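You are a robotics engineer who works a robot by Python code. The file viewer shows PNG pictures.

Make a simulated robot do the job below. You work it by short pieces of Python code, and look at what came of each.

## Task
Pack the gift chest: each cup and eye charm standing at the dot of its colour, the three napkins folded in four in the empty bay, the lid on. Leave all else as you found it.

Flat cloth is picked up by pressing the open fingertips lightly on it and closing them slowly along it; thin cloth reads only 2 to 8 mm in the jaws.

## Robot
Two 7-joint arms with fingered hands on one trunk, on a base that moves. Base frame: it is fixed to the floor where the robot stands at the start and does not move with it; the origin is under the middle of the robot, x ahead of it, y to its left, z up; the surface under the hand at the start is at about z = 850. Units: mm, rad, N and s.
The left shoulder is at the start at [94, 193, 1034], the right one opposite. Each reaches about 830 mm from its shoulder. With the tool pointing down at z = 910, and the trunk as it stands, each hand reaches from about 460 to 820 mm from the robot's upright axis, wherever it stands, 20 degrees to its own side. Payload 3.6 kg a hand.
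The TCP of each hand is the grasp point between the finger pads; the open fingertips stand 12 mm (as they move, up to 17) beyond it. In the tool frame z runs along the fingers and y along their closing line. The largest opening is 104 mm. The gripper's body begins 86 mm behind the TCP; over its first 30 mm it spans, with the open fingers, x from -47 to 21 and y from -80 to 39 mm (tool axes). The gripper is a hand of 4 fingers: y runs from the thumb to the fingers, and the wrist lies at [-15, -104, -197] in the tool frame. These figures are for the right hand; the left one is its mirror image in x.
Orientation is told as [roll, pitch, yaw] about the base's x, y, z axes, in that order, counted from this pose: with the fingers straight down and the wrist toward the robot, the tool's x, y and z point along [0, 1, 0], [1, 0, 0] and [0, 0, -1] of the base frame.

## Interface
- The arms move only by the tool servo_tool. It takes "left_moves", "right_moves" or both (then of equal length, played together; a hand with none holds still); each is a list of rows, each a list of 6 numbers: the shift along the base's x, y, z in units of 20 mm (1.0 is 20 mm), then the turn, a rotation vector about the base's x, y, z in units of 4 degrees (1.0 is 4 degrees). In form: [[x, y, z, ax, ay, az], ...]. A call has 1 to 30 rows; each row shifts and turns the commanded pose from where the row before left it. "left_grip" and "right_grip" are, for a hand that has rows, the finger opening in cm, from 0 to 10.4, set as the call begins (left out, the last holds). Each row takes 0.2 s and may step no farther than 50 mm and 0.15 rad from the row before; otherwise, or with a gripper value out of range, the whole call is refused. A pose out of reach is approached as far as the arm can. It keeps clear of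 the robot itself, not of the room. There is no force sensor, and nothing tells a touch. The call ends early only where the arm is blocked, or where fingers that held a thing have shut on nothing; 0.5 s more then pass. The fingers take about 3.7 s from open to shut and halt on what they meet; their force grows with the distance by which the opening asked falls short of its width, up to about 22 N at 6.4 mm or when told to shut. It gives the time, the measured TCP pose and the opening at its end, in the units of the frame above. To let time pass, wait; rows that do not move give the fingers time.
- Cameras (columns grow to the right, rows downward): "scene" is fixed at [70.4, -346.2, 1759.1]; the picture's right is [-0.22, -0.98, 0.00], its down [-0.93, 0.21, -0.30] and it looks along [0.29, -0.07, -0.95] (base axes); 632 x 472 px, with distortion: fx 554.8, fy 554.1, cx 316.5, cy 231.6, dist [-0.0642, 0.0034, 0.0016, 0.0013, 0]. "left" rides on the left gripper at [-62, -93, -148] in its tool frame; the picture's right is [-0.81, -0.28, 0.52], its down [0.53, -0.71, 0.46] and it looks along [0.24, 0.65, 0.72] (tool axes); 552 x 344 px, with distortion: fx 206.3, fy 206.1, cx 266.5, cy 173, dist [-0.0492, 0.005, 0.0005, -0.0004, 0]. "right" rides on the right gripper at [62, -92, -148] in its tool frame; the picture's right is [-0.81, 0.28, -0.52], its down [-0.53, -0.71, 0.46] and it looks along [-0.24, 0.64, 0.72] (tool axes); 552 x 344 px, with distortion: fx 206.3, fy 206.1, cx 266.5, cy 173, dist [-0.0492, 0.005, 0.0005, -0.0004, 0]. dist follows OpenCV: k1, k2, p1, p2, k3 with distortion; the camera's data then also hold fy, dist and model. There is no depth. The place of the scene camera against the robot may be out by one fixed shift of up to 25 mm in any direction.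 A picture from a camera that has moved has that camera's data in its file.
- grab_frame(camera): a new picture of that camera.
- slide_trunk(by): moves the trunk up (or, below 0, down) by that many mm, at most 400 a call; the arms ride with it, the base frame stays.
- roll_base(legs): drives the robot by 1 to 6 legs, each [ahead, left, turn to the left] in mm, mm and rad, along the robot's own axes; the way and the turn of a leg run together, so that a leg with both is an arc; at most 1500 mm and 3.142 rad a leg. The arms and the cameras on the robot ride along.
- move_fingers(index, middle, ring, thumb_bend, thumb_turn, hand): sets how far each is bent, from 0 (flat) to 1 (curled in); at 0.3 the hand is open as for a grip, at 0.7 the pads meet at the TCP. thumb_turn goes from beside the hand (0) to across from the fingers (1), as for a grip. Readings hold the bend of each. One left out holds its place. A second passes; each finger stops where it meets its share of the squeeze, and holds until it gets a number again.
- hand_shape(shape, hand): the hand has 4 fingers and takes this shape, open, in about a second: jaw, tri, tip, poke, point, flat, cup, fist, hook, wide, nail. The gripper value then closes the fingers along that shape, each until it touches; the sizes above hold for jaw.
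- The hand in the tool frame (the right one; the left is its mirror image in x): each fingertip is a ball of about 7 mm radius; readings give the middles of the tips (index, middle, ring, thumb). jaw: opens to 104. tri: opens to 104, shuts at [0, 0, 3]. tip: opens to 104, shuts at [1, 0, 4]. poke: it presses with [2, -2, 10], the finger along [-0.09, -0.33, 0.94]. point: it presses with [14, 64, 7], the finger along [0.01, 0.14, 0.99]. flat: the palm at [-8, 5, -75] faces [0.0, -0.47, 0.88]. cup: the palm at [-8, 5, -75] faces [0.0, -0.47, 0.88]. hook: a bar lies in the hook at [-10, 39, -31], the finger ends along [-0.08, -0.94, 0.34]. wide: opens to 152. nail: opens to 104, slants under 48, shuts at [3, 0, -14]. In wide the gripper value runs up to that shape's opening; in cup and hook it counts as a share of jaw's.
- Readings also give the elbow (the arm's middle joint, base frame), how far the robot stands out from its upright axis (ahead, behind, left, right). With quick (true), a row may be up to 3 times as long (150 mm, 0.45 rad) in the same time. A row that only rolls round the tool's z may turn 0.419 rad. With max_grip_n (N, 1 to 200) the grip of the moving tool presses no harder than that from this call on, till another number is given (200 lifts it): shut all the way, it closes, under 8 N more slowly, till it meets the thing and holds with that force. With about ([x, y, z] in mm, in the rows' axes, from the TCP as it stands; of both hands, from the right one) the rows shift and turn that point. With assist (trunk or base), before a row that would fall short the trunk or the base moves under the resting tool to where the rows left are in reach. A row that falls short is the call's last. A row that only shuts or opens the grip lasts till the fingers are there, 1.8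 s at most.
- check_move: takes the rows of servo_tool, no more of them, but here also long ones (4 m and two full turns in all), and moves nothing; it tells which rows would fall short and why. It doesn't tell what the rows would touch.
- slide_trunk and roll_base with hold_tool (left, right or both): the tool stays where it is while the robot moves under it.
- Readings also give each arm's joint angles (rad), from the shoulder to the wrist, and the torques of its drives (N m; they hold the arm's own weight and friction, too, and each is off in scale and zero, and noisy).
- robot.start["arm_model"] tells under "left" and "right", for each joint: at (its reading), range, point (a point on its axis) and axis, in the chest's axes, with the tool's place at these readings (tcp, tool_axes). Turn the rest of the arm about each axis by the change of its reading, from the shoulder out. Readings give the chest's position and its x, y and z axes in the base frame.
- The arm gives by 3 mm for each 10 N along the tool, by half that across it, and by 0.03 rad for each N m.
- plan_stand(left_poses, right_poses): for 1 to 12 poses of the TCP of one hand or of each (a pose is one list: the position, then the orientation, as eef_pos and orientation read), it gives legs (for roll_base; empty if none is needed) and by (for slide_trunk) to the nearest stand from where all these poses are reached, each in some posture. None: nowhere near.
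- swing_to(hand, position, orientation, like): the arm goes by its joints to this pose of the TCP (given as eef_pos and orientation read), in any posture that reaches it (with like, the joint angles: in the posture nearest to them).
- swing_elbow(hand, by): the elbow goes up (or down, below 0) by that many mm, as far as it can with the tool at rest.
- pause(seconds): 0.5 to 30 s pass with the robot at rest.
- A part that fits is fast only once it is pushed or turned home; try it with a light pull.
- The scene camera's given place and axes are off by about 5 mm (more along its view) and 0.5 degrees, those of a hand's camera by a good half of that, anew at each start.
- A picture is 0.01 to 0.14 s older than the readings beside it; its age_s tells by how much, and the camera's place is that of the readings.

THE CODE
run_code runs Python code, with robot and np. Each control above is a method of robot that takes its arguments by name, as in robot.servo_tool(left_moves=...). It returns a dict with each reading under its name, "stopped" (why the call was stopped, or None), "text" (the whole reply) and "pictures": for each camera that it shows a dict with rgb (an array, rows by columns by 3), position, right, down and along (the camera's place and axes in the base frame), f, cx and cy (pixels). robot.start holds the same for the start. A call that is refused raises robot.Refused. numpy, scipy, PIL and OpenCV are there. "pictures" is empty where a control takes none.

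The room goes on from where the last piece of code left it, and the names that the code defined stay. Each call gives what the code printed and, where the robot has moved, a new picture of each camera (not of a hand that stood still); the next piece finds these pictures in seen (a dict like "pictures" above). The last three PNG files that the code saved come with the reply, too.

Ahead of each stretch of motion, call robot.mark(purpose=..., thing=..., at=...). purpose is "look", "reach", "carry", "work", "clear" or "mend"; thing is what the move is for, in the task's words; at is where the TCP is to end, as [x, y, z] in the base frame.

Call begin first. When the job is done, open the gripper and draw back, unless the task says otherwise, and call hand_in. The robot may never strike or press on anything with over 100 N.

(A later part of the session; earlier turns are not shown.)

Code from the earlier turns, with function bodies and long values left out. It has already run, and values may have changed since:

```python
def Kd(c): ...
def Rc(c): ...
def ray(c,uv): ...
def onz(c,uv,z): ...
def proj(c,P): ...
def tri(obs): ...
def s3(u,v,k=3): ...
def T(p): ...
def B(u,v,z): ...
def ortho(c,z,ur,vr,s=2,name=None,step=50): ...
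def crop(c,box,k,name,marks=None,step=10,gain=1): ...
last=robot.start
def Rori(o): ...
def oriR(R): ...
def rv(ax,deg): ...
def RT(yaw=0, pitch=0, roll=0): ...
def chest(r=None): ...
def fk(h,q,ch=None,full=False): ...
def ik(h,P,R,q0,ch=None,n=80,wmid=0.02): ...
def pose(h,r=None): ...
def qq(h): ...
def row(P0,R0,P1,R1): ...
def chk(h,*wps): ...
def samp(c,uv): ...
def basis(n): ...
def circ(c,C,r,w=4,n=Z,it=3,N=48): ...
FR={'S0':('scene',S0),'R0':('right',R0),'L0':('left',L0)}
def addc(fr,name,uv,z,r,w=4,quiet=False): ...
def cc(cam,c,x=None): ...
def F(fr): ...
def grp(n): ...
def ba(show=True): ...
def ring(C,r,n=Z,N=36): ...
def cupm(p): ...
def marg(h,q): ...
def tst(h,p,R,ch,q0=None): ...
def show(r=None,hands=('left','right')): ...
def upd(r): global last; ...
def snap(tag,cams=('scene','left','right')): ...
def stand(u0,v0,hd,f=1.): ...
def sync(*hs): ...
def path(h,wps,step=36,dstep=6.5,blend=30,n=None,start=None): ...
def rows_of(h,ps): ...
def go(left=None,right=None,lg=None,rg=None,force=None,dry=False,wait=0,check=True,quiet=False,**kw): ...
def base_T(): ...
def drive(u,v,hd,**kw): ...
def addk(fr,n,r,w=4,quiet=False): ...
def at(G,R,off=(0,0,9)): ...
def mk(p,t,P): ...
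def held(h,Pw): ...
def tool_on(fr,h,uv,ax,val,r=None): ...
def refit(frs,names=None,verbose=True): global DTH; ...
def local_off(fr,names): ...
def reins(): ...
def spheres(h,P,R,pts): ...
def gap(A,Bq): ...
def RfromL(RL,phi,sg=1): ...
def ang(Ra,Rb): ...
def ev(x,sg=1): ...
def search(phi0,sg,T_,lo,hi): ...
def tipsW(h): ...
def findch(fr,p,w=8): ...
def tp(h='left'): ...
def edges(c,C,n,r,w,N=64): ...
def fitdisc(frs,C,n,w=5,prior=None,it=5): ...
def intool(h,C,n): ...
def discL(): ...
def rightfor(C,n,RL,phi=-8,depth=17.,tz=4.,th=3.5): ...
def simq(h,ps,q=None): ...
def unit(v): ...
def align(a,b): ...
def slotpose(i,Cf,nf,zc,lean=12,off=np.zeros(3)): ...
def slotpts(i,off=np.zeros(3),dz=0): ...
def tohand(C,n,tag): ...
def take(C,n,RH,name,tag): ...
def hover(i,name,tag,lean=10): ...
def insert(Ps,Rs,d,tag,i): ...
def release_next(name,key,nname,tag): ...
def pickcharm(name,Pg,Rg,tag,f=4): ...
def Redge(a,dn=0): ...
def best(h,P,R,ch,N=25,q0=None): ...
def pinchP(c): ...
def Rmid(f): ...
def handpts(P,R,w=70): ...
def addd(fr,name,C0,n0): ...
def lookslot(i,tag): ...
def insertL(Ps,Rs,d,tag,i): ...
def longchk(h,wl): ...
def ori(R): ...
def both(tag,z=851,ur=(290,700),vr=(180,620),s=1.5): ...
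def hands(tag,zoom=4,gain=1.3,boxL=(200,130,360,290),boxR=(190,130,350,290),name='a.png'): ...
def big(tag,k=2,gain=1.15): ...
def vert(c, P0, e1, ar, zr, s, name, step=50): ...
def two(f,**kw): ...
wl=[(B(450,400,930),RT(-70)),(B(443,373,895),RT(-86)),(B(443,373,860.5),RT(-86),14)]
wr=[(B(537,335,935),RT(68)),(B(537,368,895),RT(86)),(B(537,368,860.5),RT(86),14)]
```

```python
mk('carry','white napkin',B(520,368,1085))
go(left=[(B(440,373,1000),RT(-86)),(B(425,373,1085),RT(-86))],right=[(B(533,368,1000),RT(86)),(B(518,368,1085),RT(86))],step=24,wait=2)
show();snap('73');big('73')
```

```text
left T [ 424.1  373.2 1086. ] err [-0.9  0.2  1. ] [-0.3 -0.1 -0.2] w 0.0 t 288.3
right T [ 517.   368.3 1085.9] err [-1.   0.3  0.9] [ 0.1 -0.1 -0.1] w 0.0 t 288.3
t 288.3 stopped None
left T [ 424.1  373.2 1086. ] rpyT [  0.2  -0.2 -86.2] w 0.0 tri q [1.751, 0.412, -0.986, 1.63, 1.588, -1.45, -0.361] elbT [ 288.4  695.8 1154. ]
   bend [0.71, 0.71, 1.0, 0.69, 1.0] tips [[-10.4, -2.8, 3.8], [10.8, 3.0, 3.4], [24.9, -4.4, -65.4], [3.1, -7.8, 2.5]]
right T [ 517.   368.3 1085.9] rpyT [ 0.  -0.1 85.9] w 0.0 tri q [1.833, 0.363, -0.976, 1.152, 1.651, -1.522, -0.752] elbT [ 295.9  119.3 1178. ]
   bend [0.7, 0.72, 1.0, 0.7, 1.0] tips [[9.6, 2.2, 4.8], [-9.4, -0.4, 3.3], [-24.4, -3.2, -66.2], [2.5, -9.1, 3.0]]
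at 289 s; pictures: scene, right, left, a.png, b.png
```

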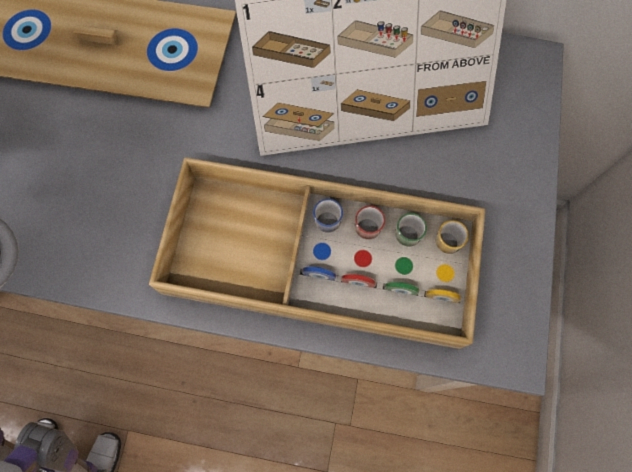

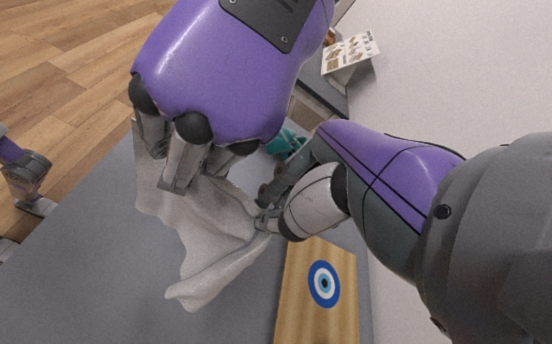

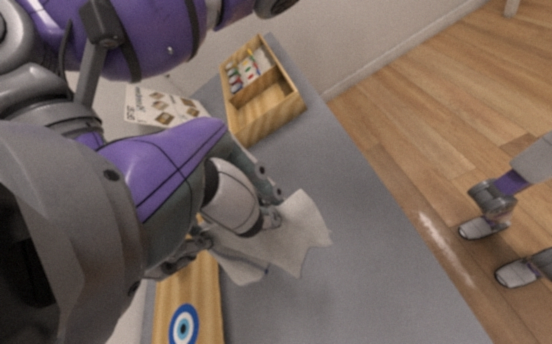

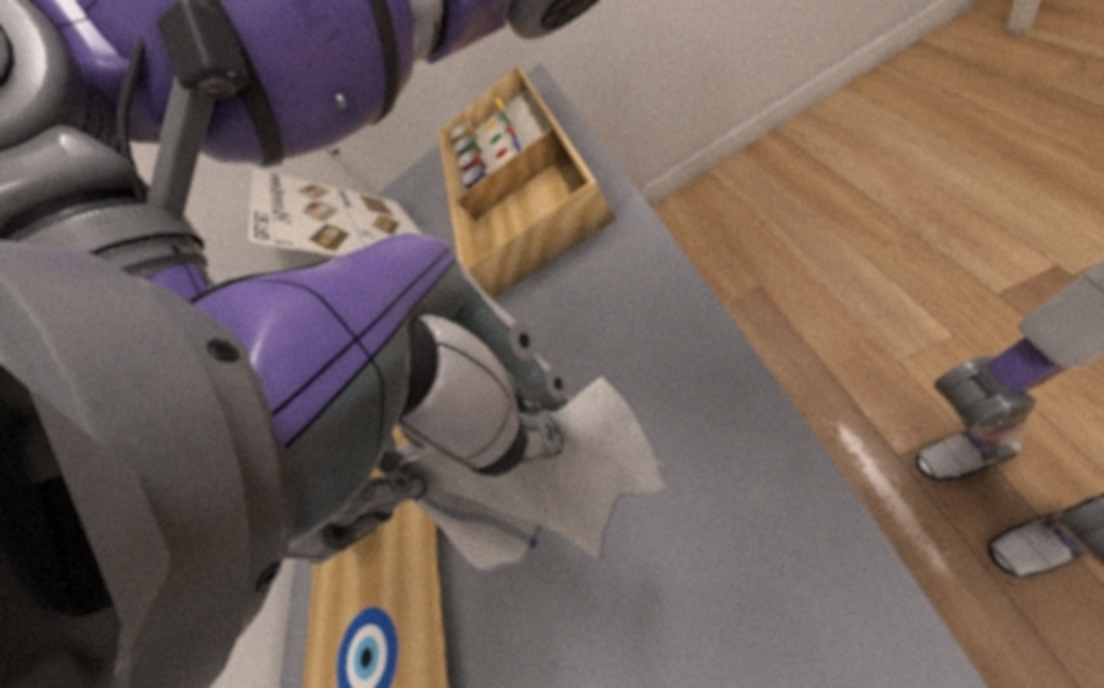

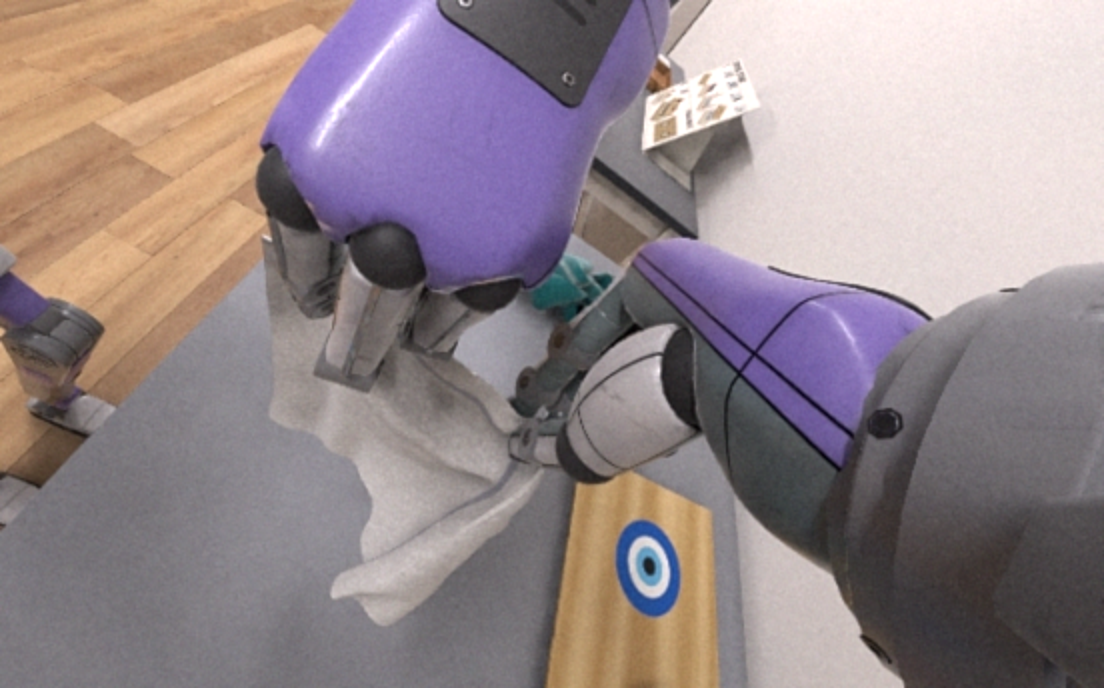

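```python
crop(FR['L73'][1],(180,160,360,310),6,'a.png',gain=1.35)
crop(FR['R73'][1],(120,100,300,325),5,'b.png',gain=1.25)
```

```text
at 289 s; pictures: a.png, b.png
```

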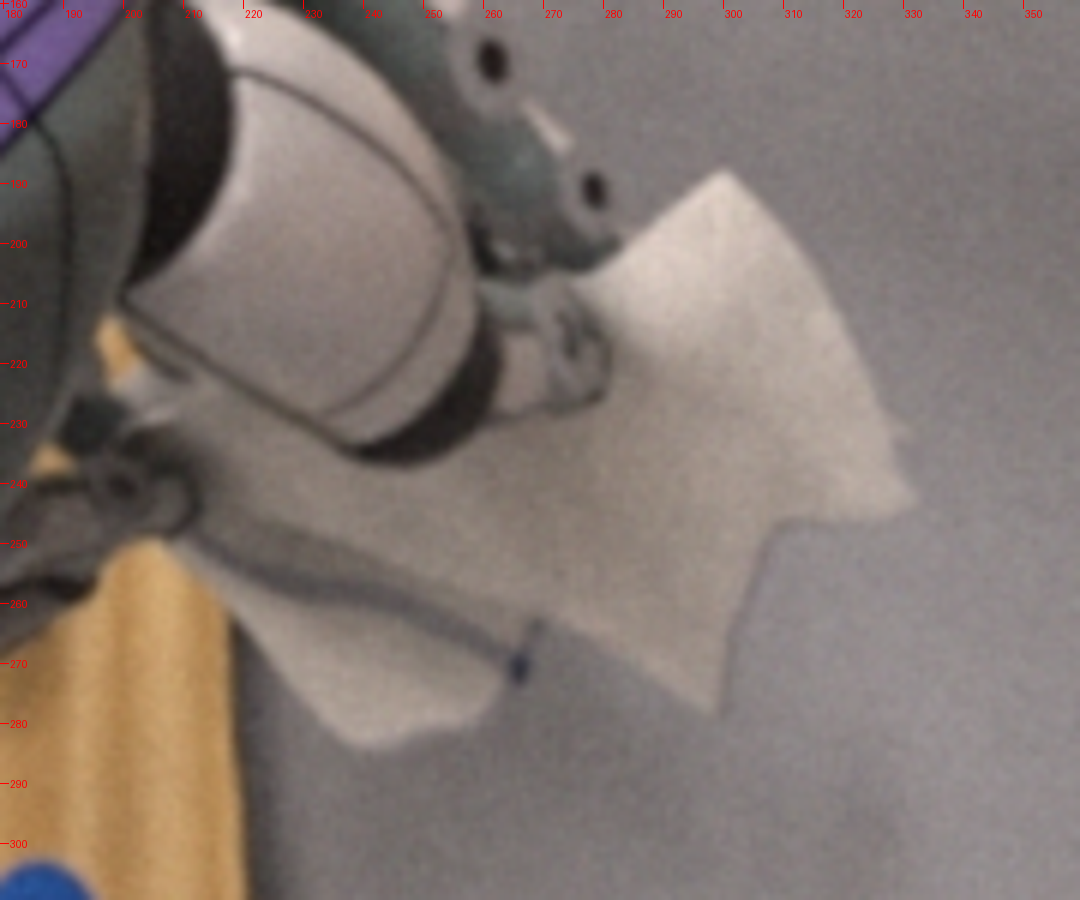

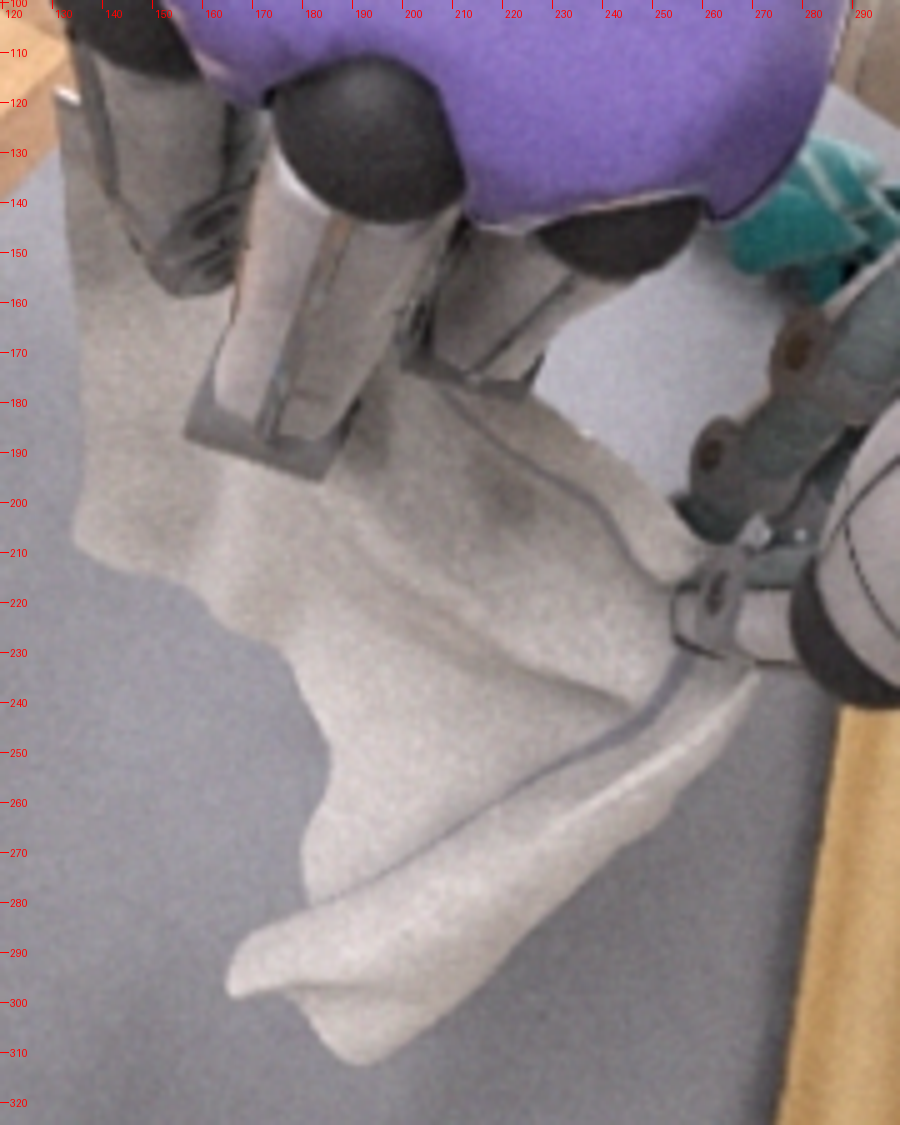

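```python
for bu,bv,hd in ((-66,125,0),(-50,125,0),(-50,110,-6)):
  ch=stand(bu,bv,hd)
  print(bu,bv,[tst(h,B(*P),RT(y),ch,qq(h)) for h,P,y in (('left',(424,90,1010),-86),('left',(424,-155,888),-86),('right',(517,90,1010),86),('right',(517,-160,888),86))])
print(T(chest(last)[0]),T(stand(*base_T()[0],base_T()[1])[0]))
# how far the flared tips stand out: rays meet a sphere of 135 mm about the far pinch
def sph(c,uv,C,r):
    v=ray(c,uv);o=np.array(c['position'])-C;b=o@v;D=b*b-(o@o-r*r)
    return [T(np.array(c['position'])+v*(-b+s*np.sqrt(max(D,0)))) for s in (-1,1)]
C=pose('right')[0]
for uv in ((165,298),(191,312)): print(sph(F('R73'),uv,C,130))
for uv in ((266,271),(240,284)): print(sph(F('L73'),uv,C,130))
```

```text
-66 125 ['ok 0.71/j6 q4=1.63 ez1125', 'ok 0.04/j2 q4=0.68 ez1129', 'ok 0.59/j6 q4=1.18 ez1138', 'ok 0.47/j6 q4=0.76 ez1103']
-50 125 ['ok 0.73/j6 q4=1.71 ez1124', 'ok 0.09/j2 q4=0.82 ez1122', 'ok 0.61/j6 q4=1.29 ez1134', 'ok 0.49/j6 q4=0.91 ez1096']
-50 110 ['ok 0.68/j4 q4=1.83 ez1123', 'ok 0.30/j2 q4=1.08 ez1078', 'ok 0.60/j6 q4=1.13 ez1141', 'ok 0.48/j6 q4=0.79 ez1099']
[ -20.7  401.1 1218.5] [ -21.6  405.  1219.6]
[array([ 455.2,  281.7, 1160.6]), array([478.5, 288.7, 990.7])]
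[array([ 462.8,  280.3, 1164.7]), array([508. , 284.3, 987.1])]
[array([ 415.5,  434.8, 1132.5]), array([514.1, 384.3, 956.9])]
[array([ 425.1,  439.4, 1144.3]), array([557.7, 389.7, 964.3])]
at 289 s; pictures: none, as the robot has not moved
```

```python
mk('carry','white napkin',B(424,90,1085))
drive(-52,118,0)
show();snap('74')
def layp(u,y,z0=997,zend=888,vend=-155):
    return [(B(u,88,z0+12),RT(y),24),(B(u,60,z0),RT(y),18),(B(u,-10,z0),RT(y),18),(B(u,-70,975),RT(y),18),(B(u,-118,938),RT(y),16),(B(u,vend+10,zend+17),RT(y),14),(B(u,vend,zend),RT(y),10)]
go(left=layp(424,-86),right=layp(518,86),dry=True,blend=15)
```

```text
base (array([-46.1, 125.3]), np.float64(0.53898397428015)) None
t 291.9 stopped None
left T [ 439.3  102.  1086. ] rpyT [  0.2  -0.2 -85.6] w 0.0 tri q [1.751, 0.412, -0.986, 1.63, 1.588, -1.45, -0.361] elbT [ 301.   422.3 1154. ]
   bend [0.71, 0.71, 1.0, 0.69, 1.0] tips [[-10.4, -2.8, 3.8], [10.8, 3.0, 3.4], [24.9, -4.4, -65.4], [3.1, -7.8, 2.5]]
right T [ 532.3   97.9 1085.8] rpyT [ 0.   0.  86.5] w 0.0 tri q [1.833, 0.361, -0.976, 1.15, 1.651, -1.522, -0.752] elbT [ 313.6 -153.1 1178. ]
   bend [0.7, 0.72, 1.0, 0.7, 1.0] tips [[9.6, 2.2, 4.8], [-9.4, -0.4, 3.3], [-24.4, -3.2, -66.2], [2.5, -9.1, 3.0]]
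23 rows: every row is in reach
left fingertips at the last pose, as now bent (base frame): [[319.0, -306.0, 885.0], [337.0, -318.0, 885.0], [352.0, -316.0, 954.0], [332.0, -305.0, 885.0]]
right fingertips at the last pose, as now bent (base frame): [[406.0, -342.0, 884.0], [422.0, -353.0, 884.0], [434.0, -364.0, 954.0], [408.0, -356.0, 885.0]]
at 292 s; pictures: scene, right, left
```

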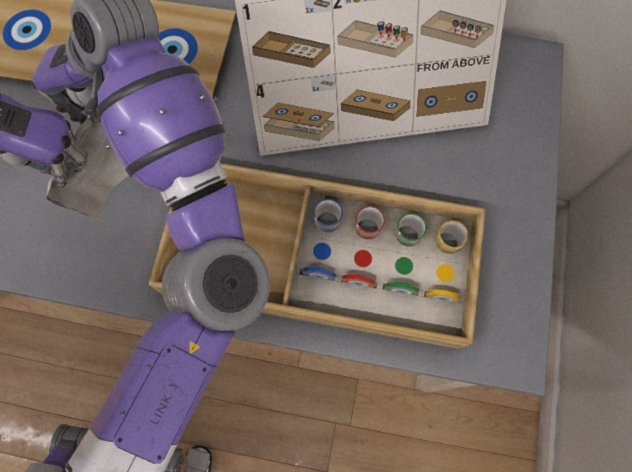

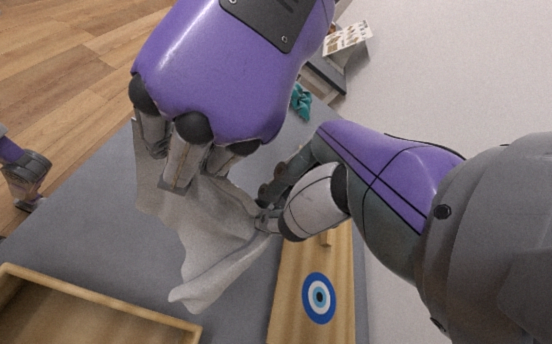

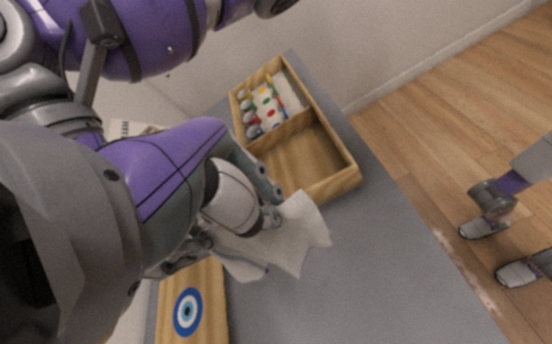

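```python
mk('carry','white napkin',B(518,-155,888))
go(left=layp(424,-86)[:4],right=layp(518,86)[:4],blend=15)
snap('75');big('75')
```

```text
left T [423.8 -71.2 975.5] err [-0.2 -1.2  0.5] [-0.3 -0.1 -0.1] w 0.0 t 295.8
right T [518. -71. 975.] err [ 0. -1.  0.] [ 0.1 -0.1  0. ] w 0.0 t 295.8
at 296 s; pictures: scene, right, left, a.png, b.png
```

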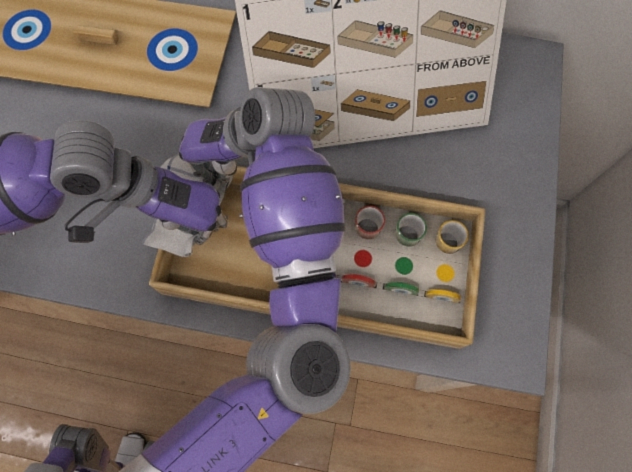

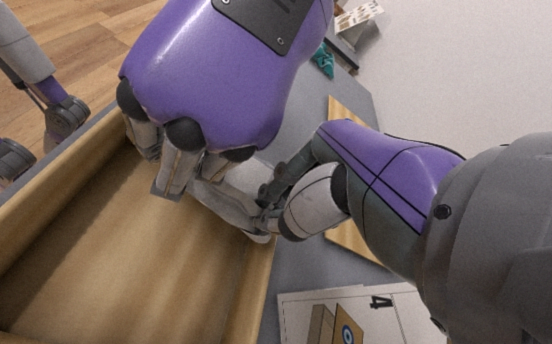

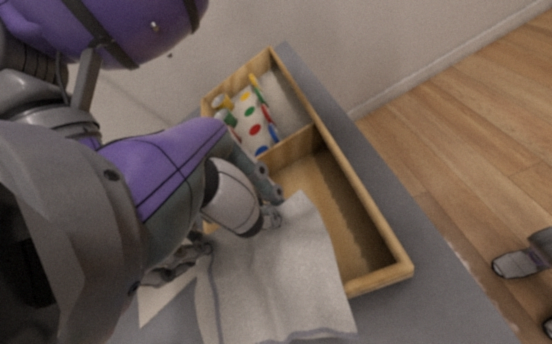

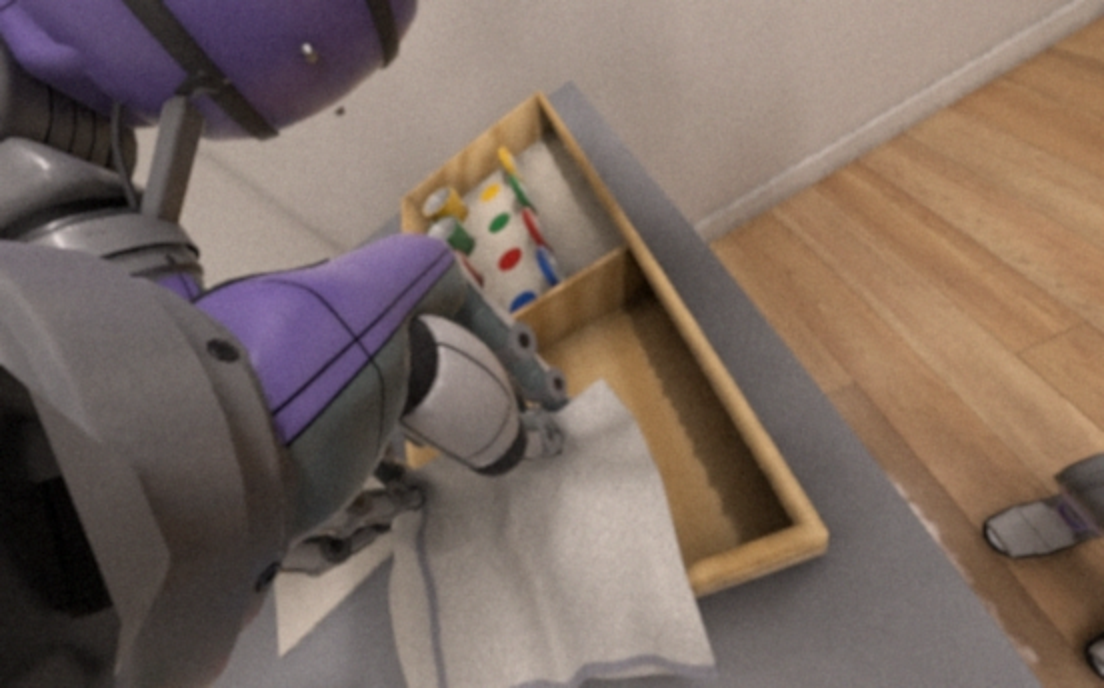

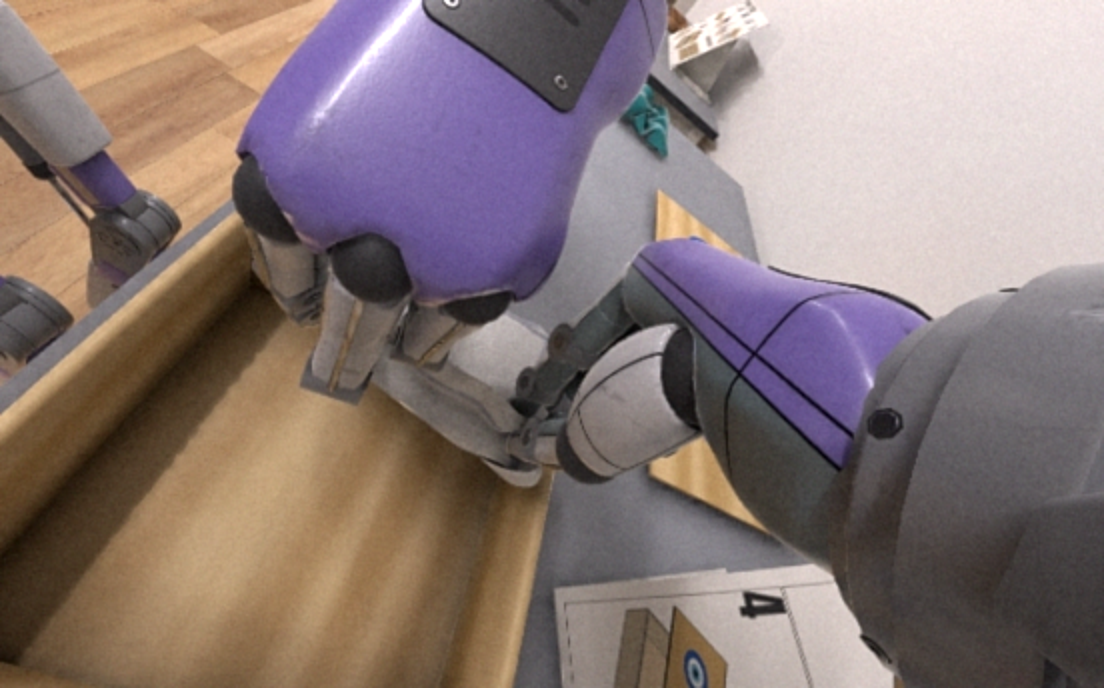

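```python
both('75',z=922,ur=(330,620),vr=(-220,100),s=2.5)
```

```text
at 296 s; pictures: a.png, b.png
```

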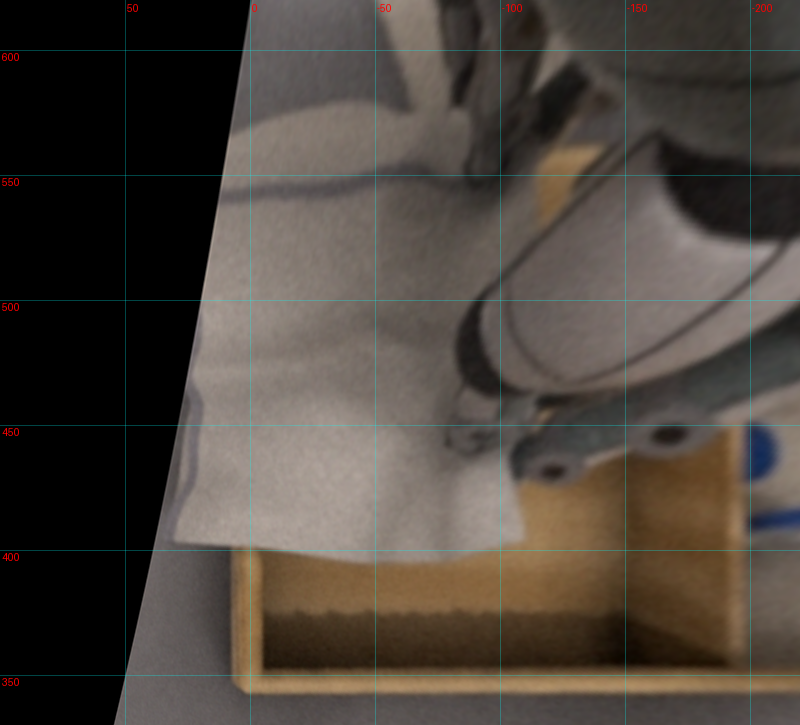

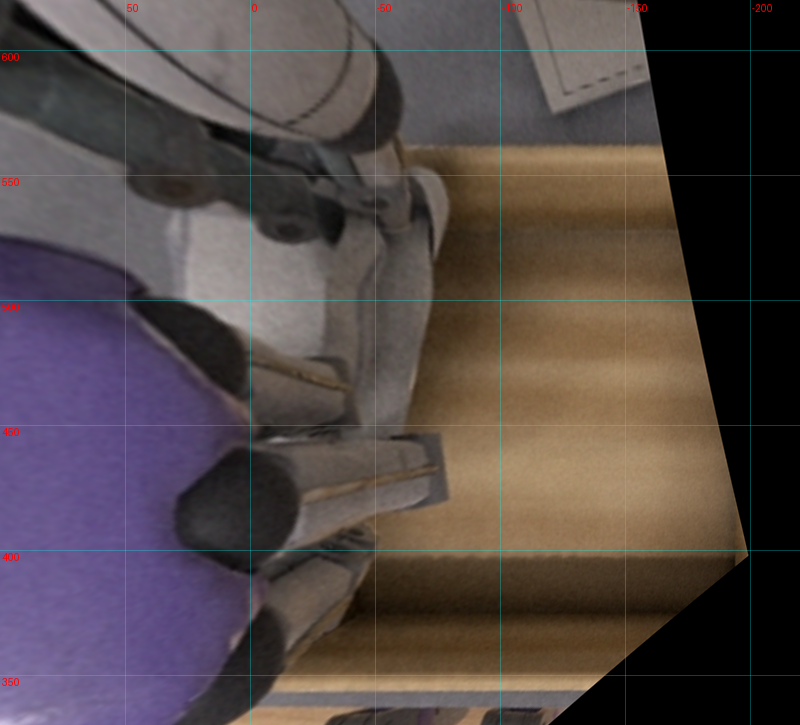

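```python
go(left=layp(409,-86)[4:],right=layp(503,86)[4:],blend=15)
snap('76');big('76')
```

```text
left T [ 409.3 -155.9  888.5] err [ 0.3 -0.9  0.5] [-0.  -0.1 -0.1] w 0.0 t 298.4
right T [ 503.4 -156.2  887.8] err [ 0.4 -1.2 -0.2] [ 0.1 -0.1  0. ] w 0.0 t 298.4
at 298 s; pictures: scene, right, left, a.png, b.png
```

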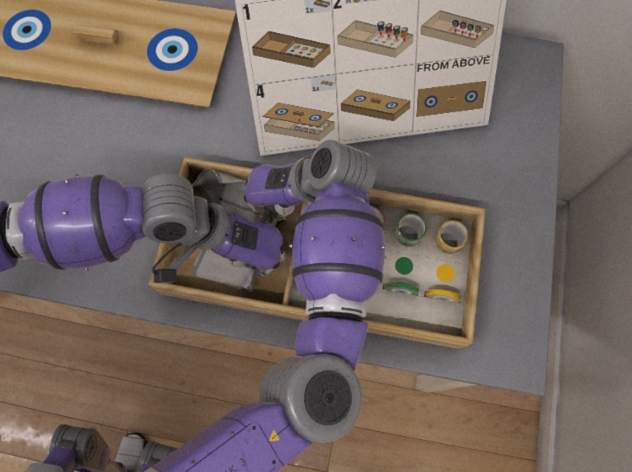

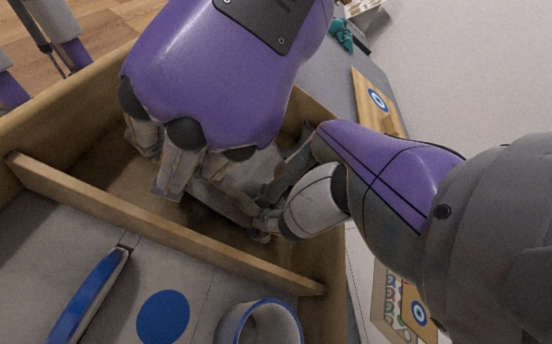

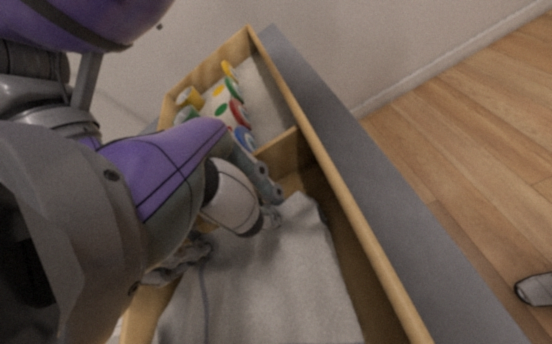

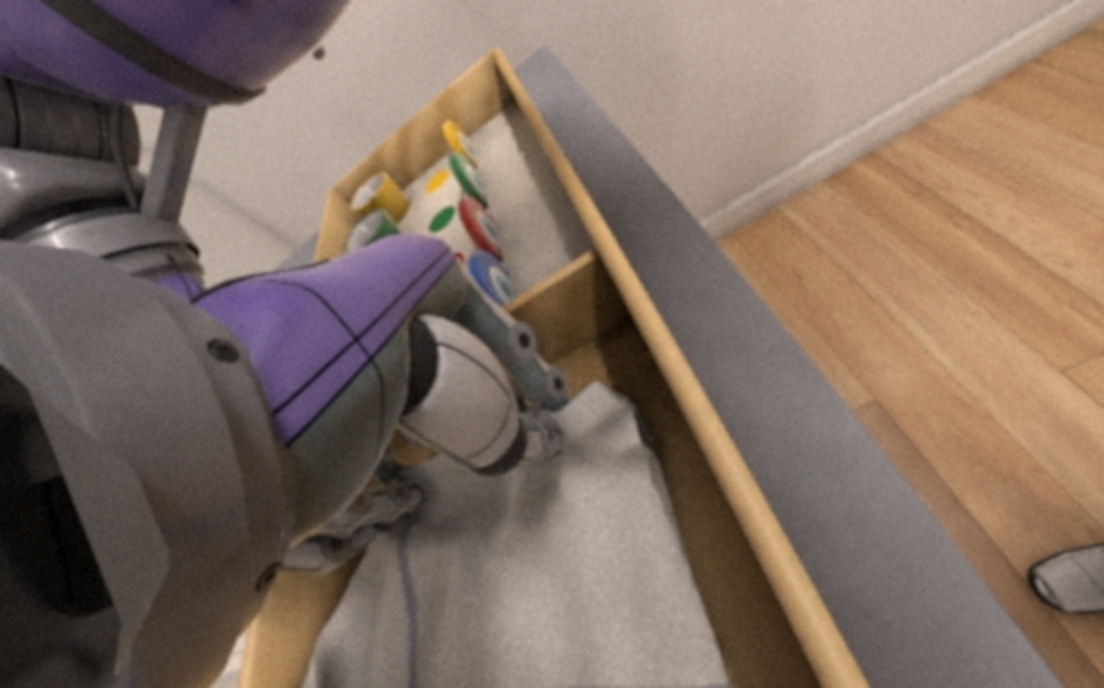

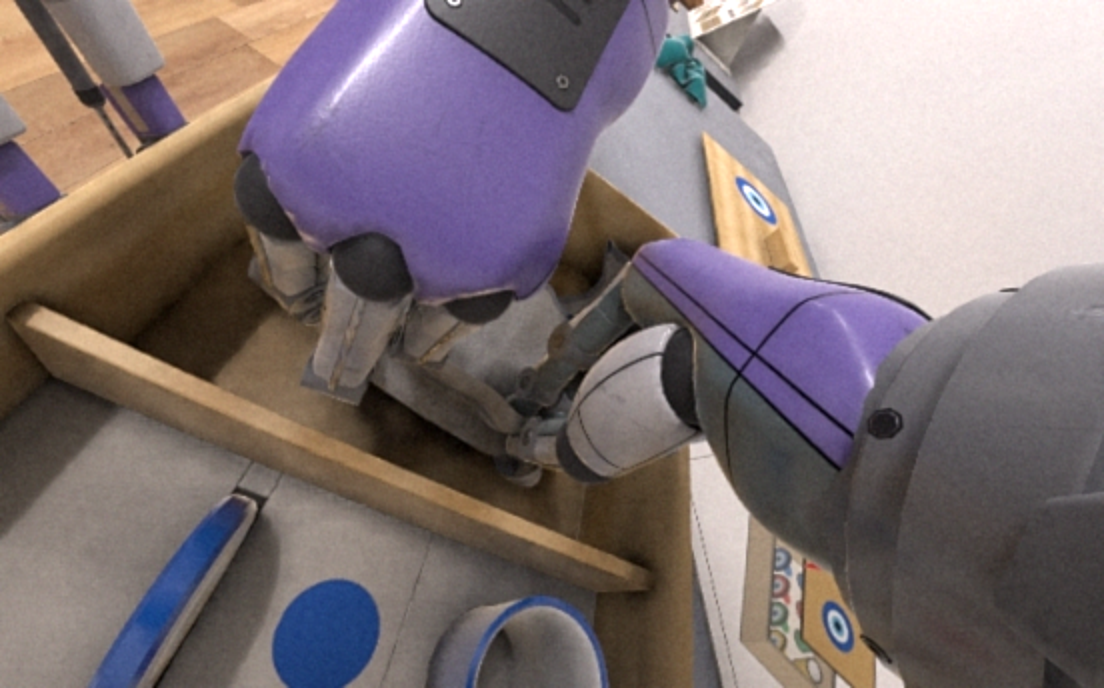

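```python
def toolplane(h,c,uv,x=0,PR=None):
    P,R=PR or pose(h);o=(np.array(c['position'])-P)@R;d=ray(c,uv)@R
    return (o+d*(x-o[0])/d[0]).round(1)
c=F('R76')
for uv in ((256,222),(262,232),(277,232),(282,238),(292,241),(305,237),(330,225),(350,215)): print(uv,toolplane('right',c,uv,0),toolplane('right',c,uv,8))
crop(FR['R76'][1],(230,140,370,260),7,'a.png',gain=1.6)
```

```text
(256, 222) [ 0.  -3.8 20.5] [  8.  -14.9  -0.1]
(262, 232) [  0.  -20.1  -0.1] [  8.  -29.2 -18.1]
(277, 232) [  0.  -27.1 -25.4] [  8.  -35.3 -40.4]
(282, 238) [  0.  -34.1 -34.4] [  8.  -41.4 -48.2]
(292, 241) [  0.  -39.2 -46.9] [  8.  -45.9 -59.3]
(305, 237) [  0.  -39.6 -59.1] [  8.  -46.2 -69.9]
(330, 225) [  0.  -37.7 -77.9] [  8.  -44.6 -86.4]
(350, 215) [  0.  -36.4 -90.3] [  8.  -43.4 -97.3]
at 298 s; pictures: a.png
```

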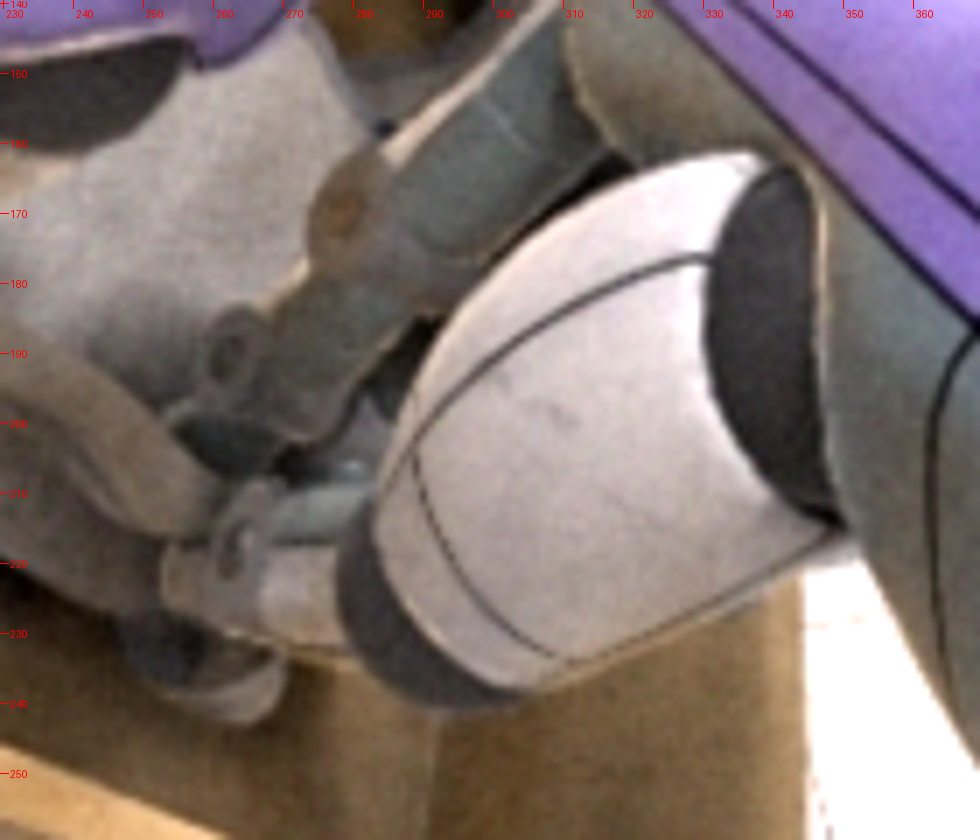

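```python
mk('clear','white napkin',B(420,60,1010))
go(left=[(B(409,-156,890),RT(-86))],right=[(B(503,-156,890),RT(86))],lg=22,rg=22,n=2,wait=3)
snap('77')
go(left=[(B(409,-154,950),RT(-86),20),(B(405,-60,1000),RT(-55)),(B(420,120,1020),RT(-20))],right=[(B(503,-154,950),RT(86),20),(B(480,-190,1000),RT(55)),(B(400,-180,1020),RT(15))])
snap('78');both('78',z=868,ur=(330,590),vr=(-230,30),s=3.5)
crop(FR['S78'][1],(140,140,330,320),5,'c.png',gain=1.3)
```

```text
left T [ 409.3 -157.   889.9] err [ 0.3 -1.  -0.1] [-0.  -0.1 -0.1] w 21.9 t 299.6
right T [ 503.6 -157.   890. ] err [ 0.6 -1.   0. ] [0. 0. 0.] w 22.8 t 299.6
left T [ 420.1  119.2 1019.6] err [ 0.1 -0.8 -0.4] [-0.2 -0.2 -0.1] w 21.4 t 303.3
right T [ 400.  -181.7 1020.5] err [-0.  -1.7  0.5] [-0.1 -0.2  0.2] w 22.8 t 303.3
at 303 s; pictures: scene, right, left, a.png, b.png, c.png
```

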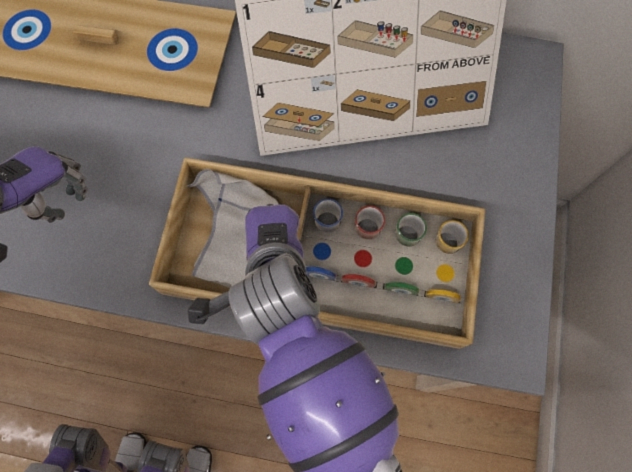

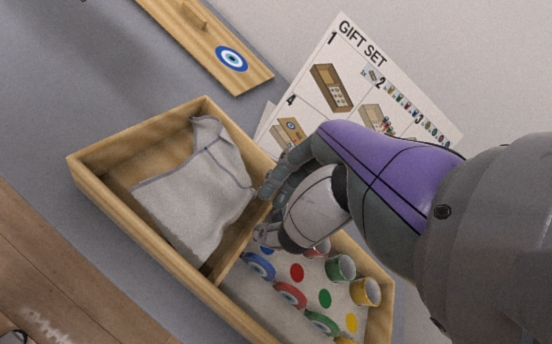

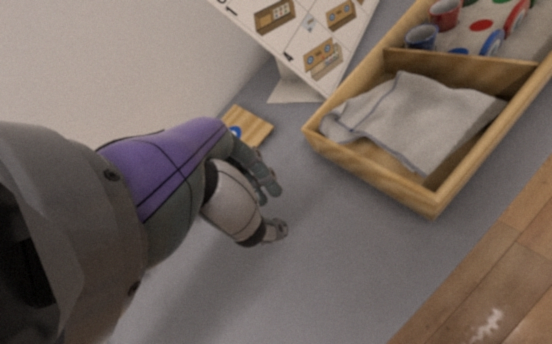

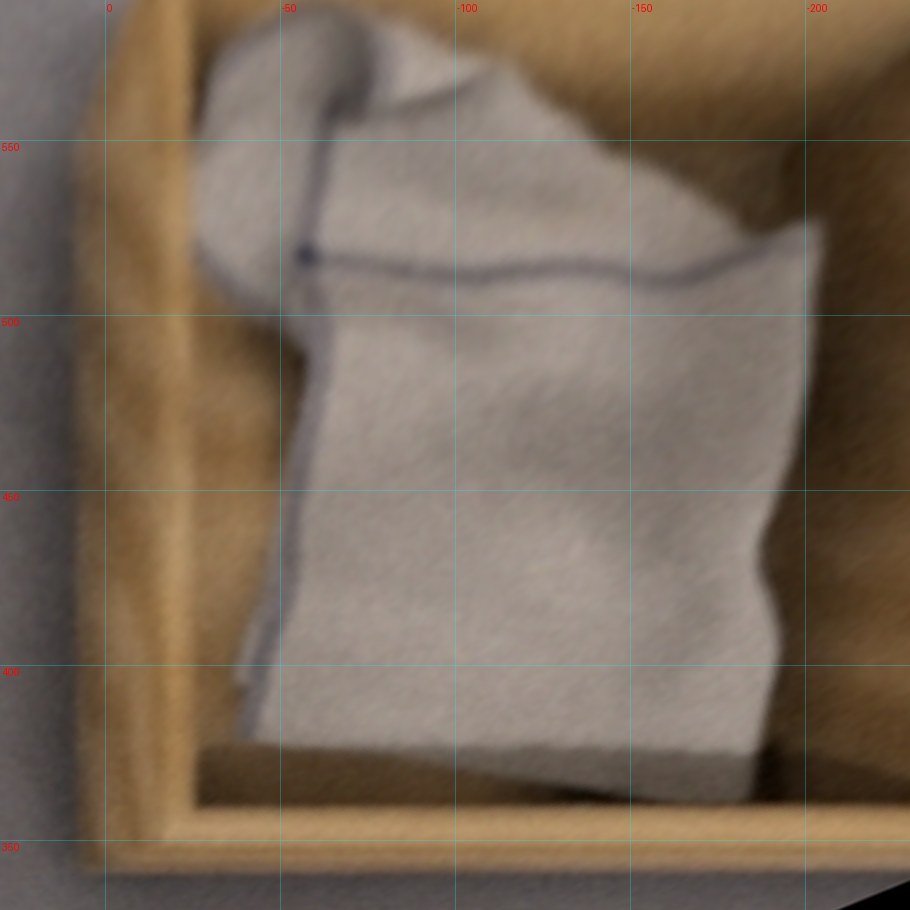

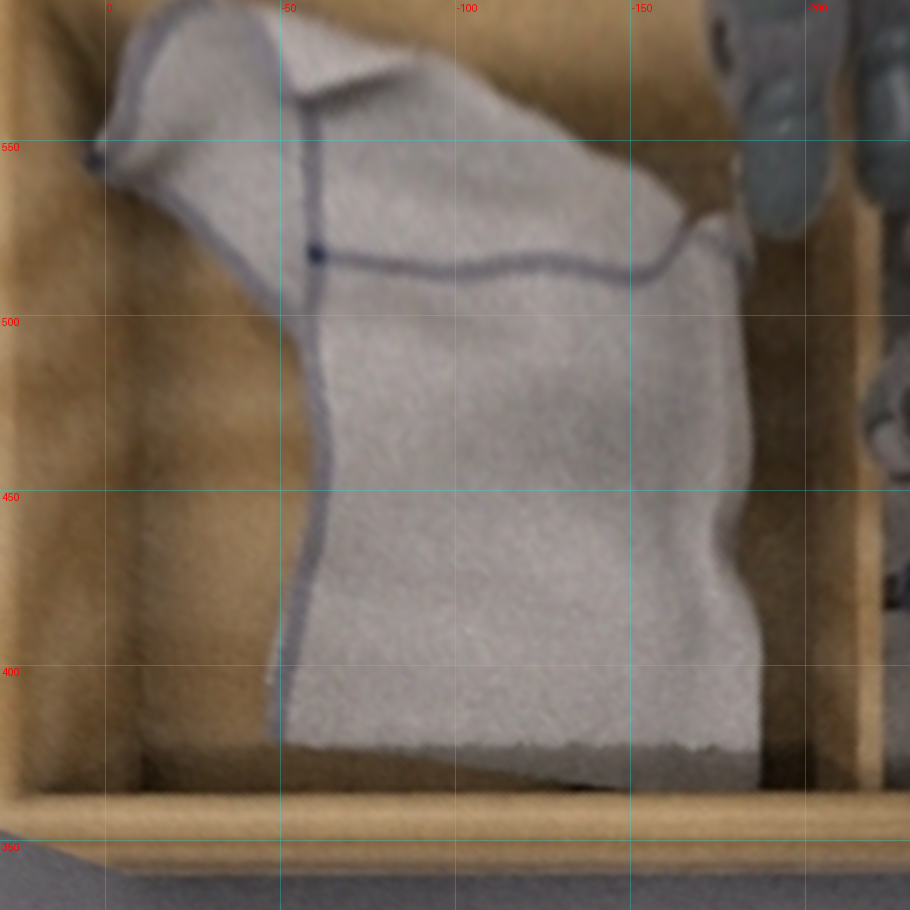

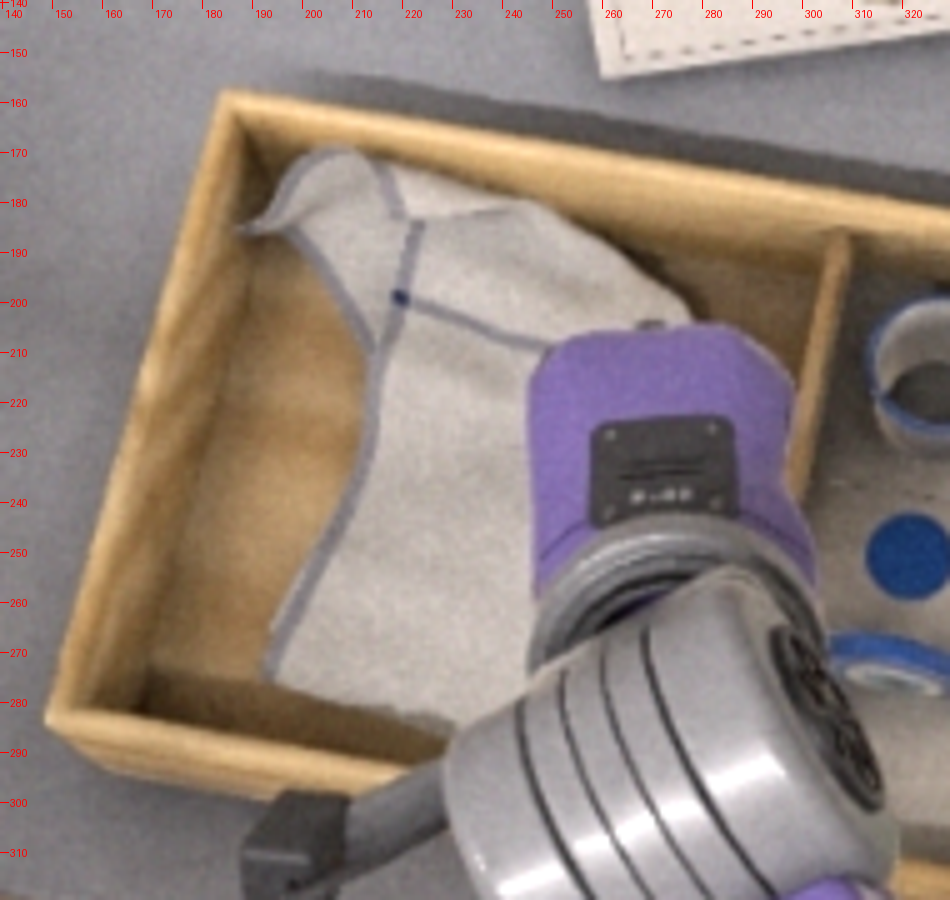

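```python
crop(FR['R78'][1],(110,95,280,290),6,'a.png',gain=1.5)
crop(FR['L78'][1],(300,50,520,200),5,'b.png',gain=1.6)
crop(FR['S74'][1],(10,100,150,240),7,'c.png',gain=1.5)
```

```text
at 303 s; pictures: a.png, b.png, c.png
```

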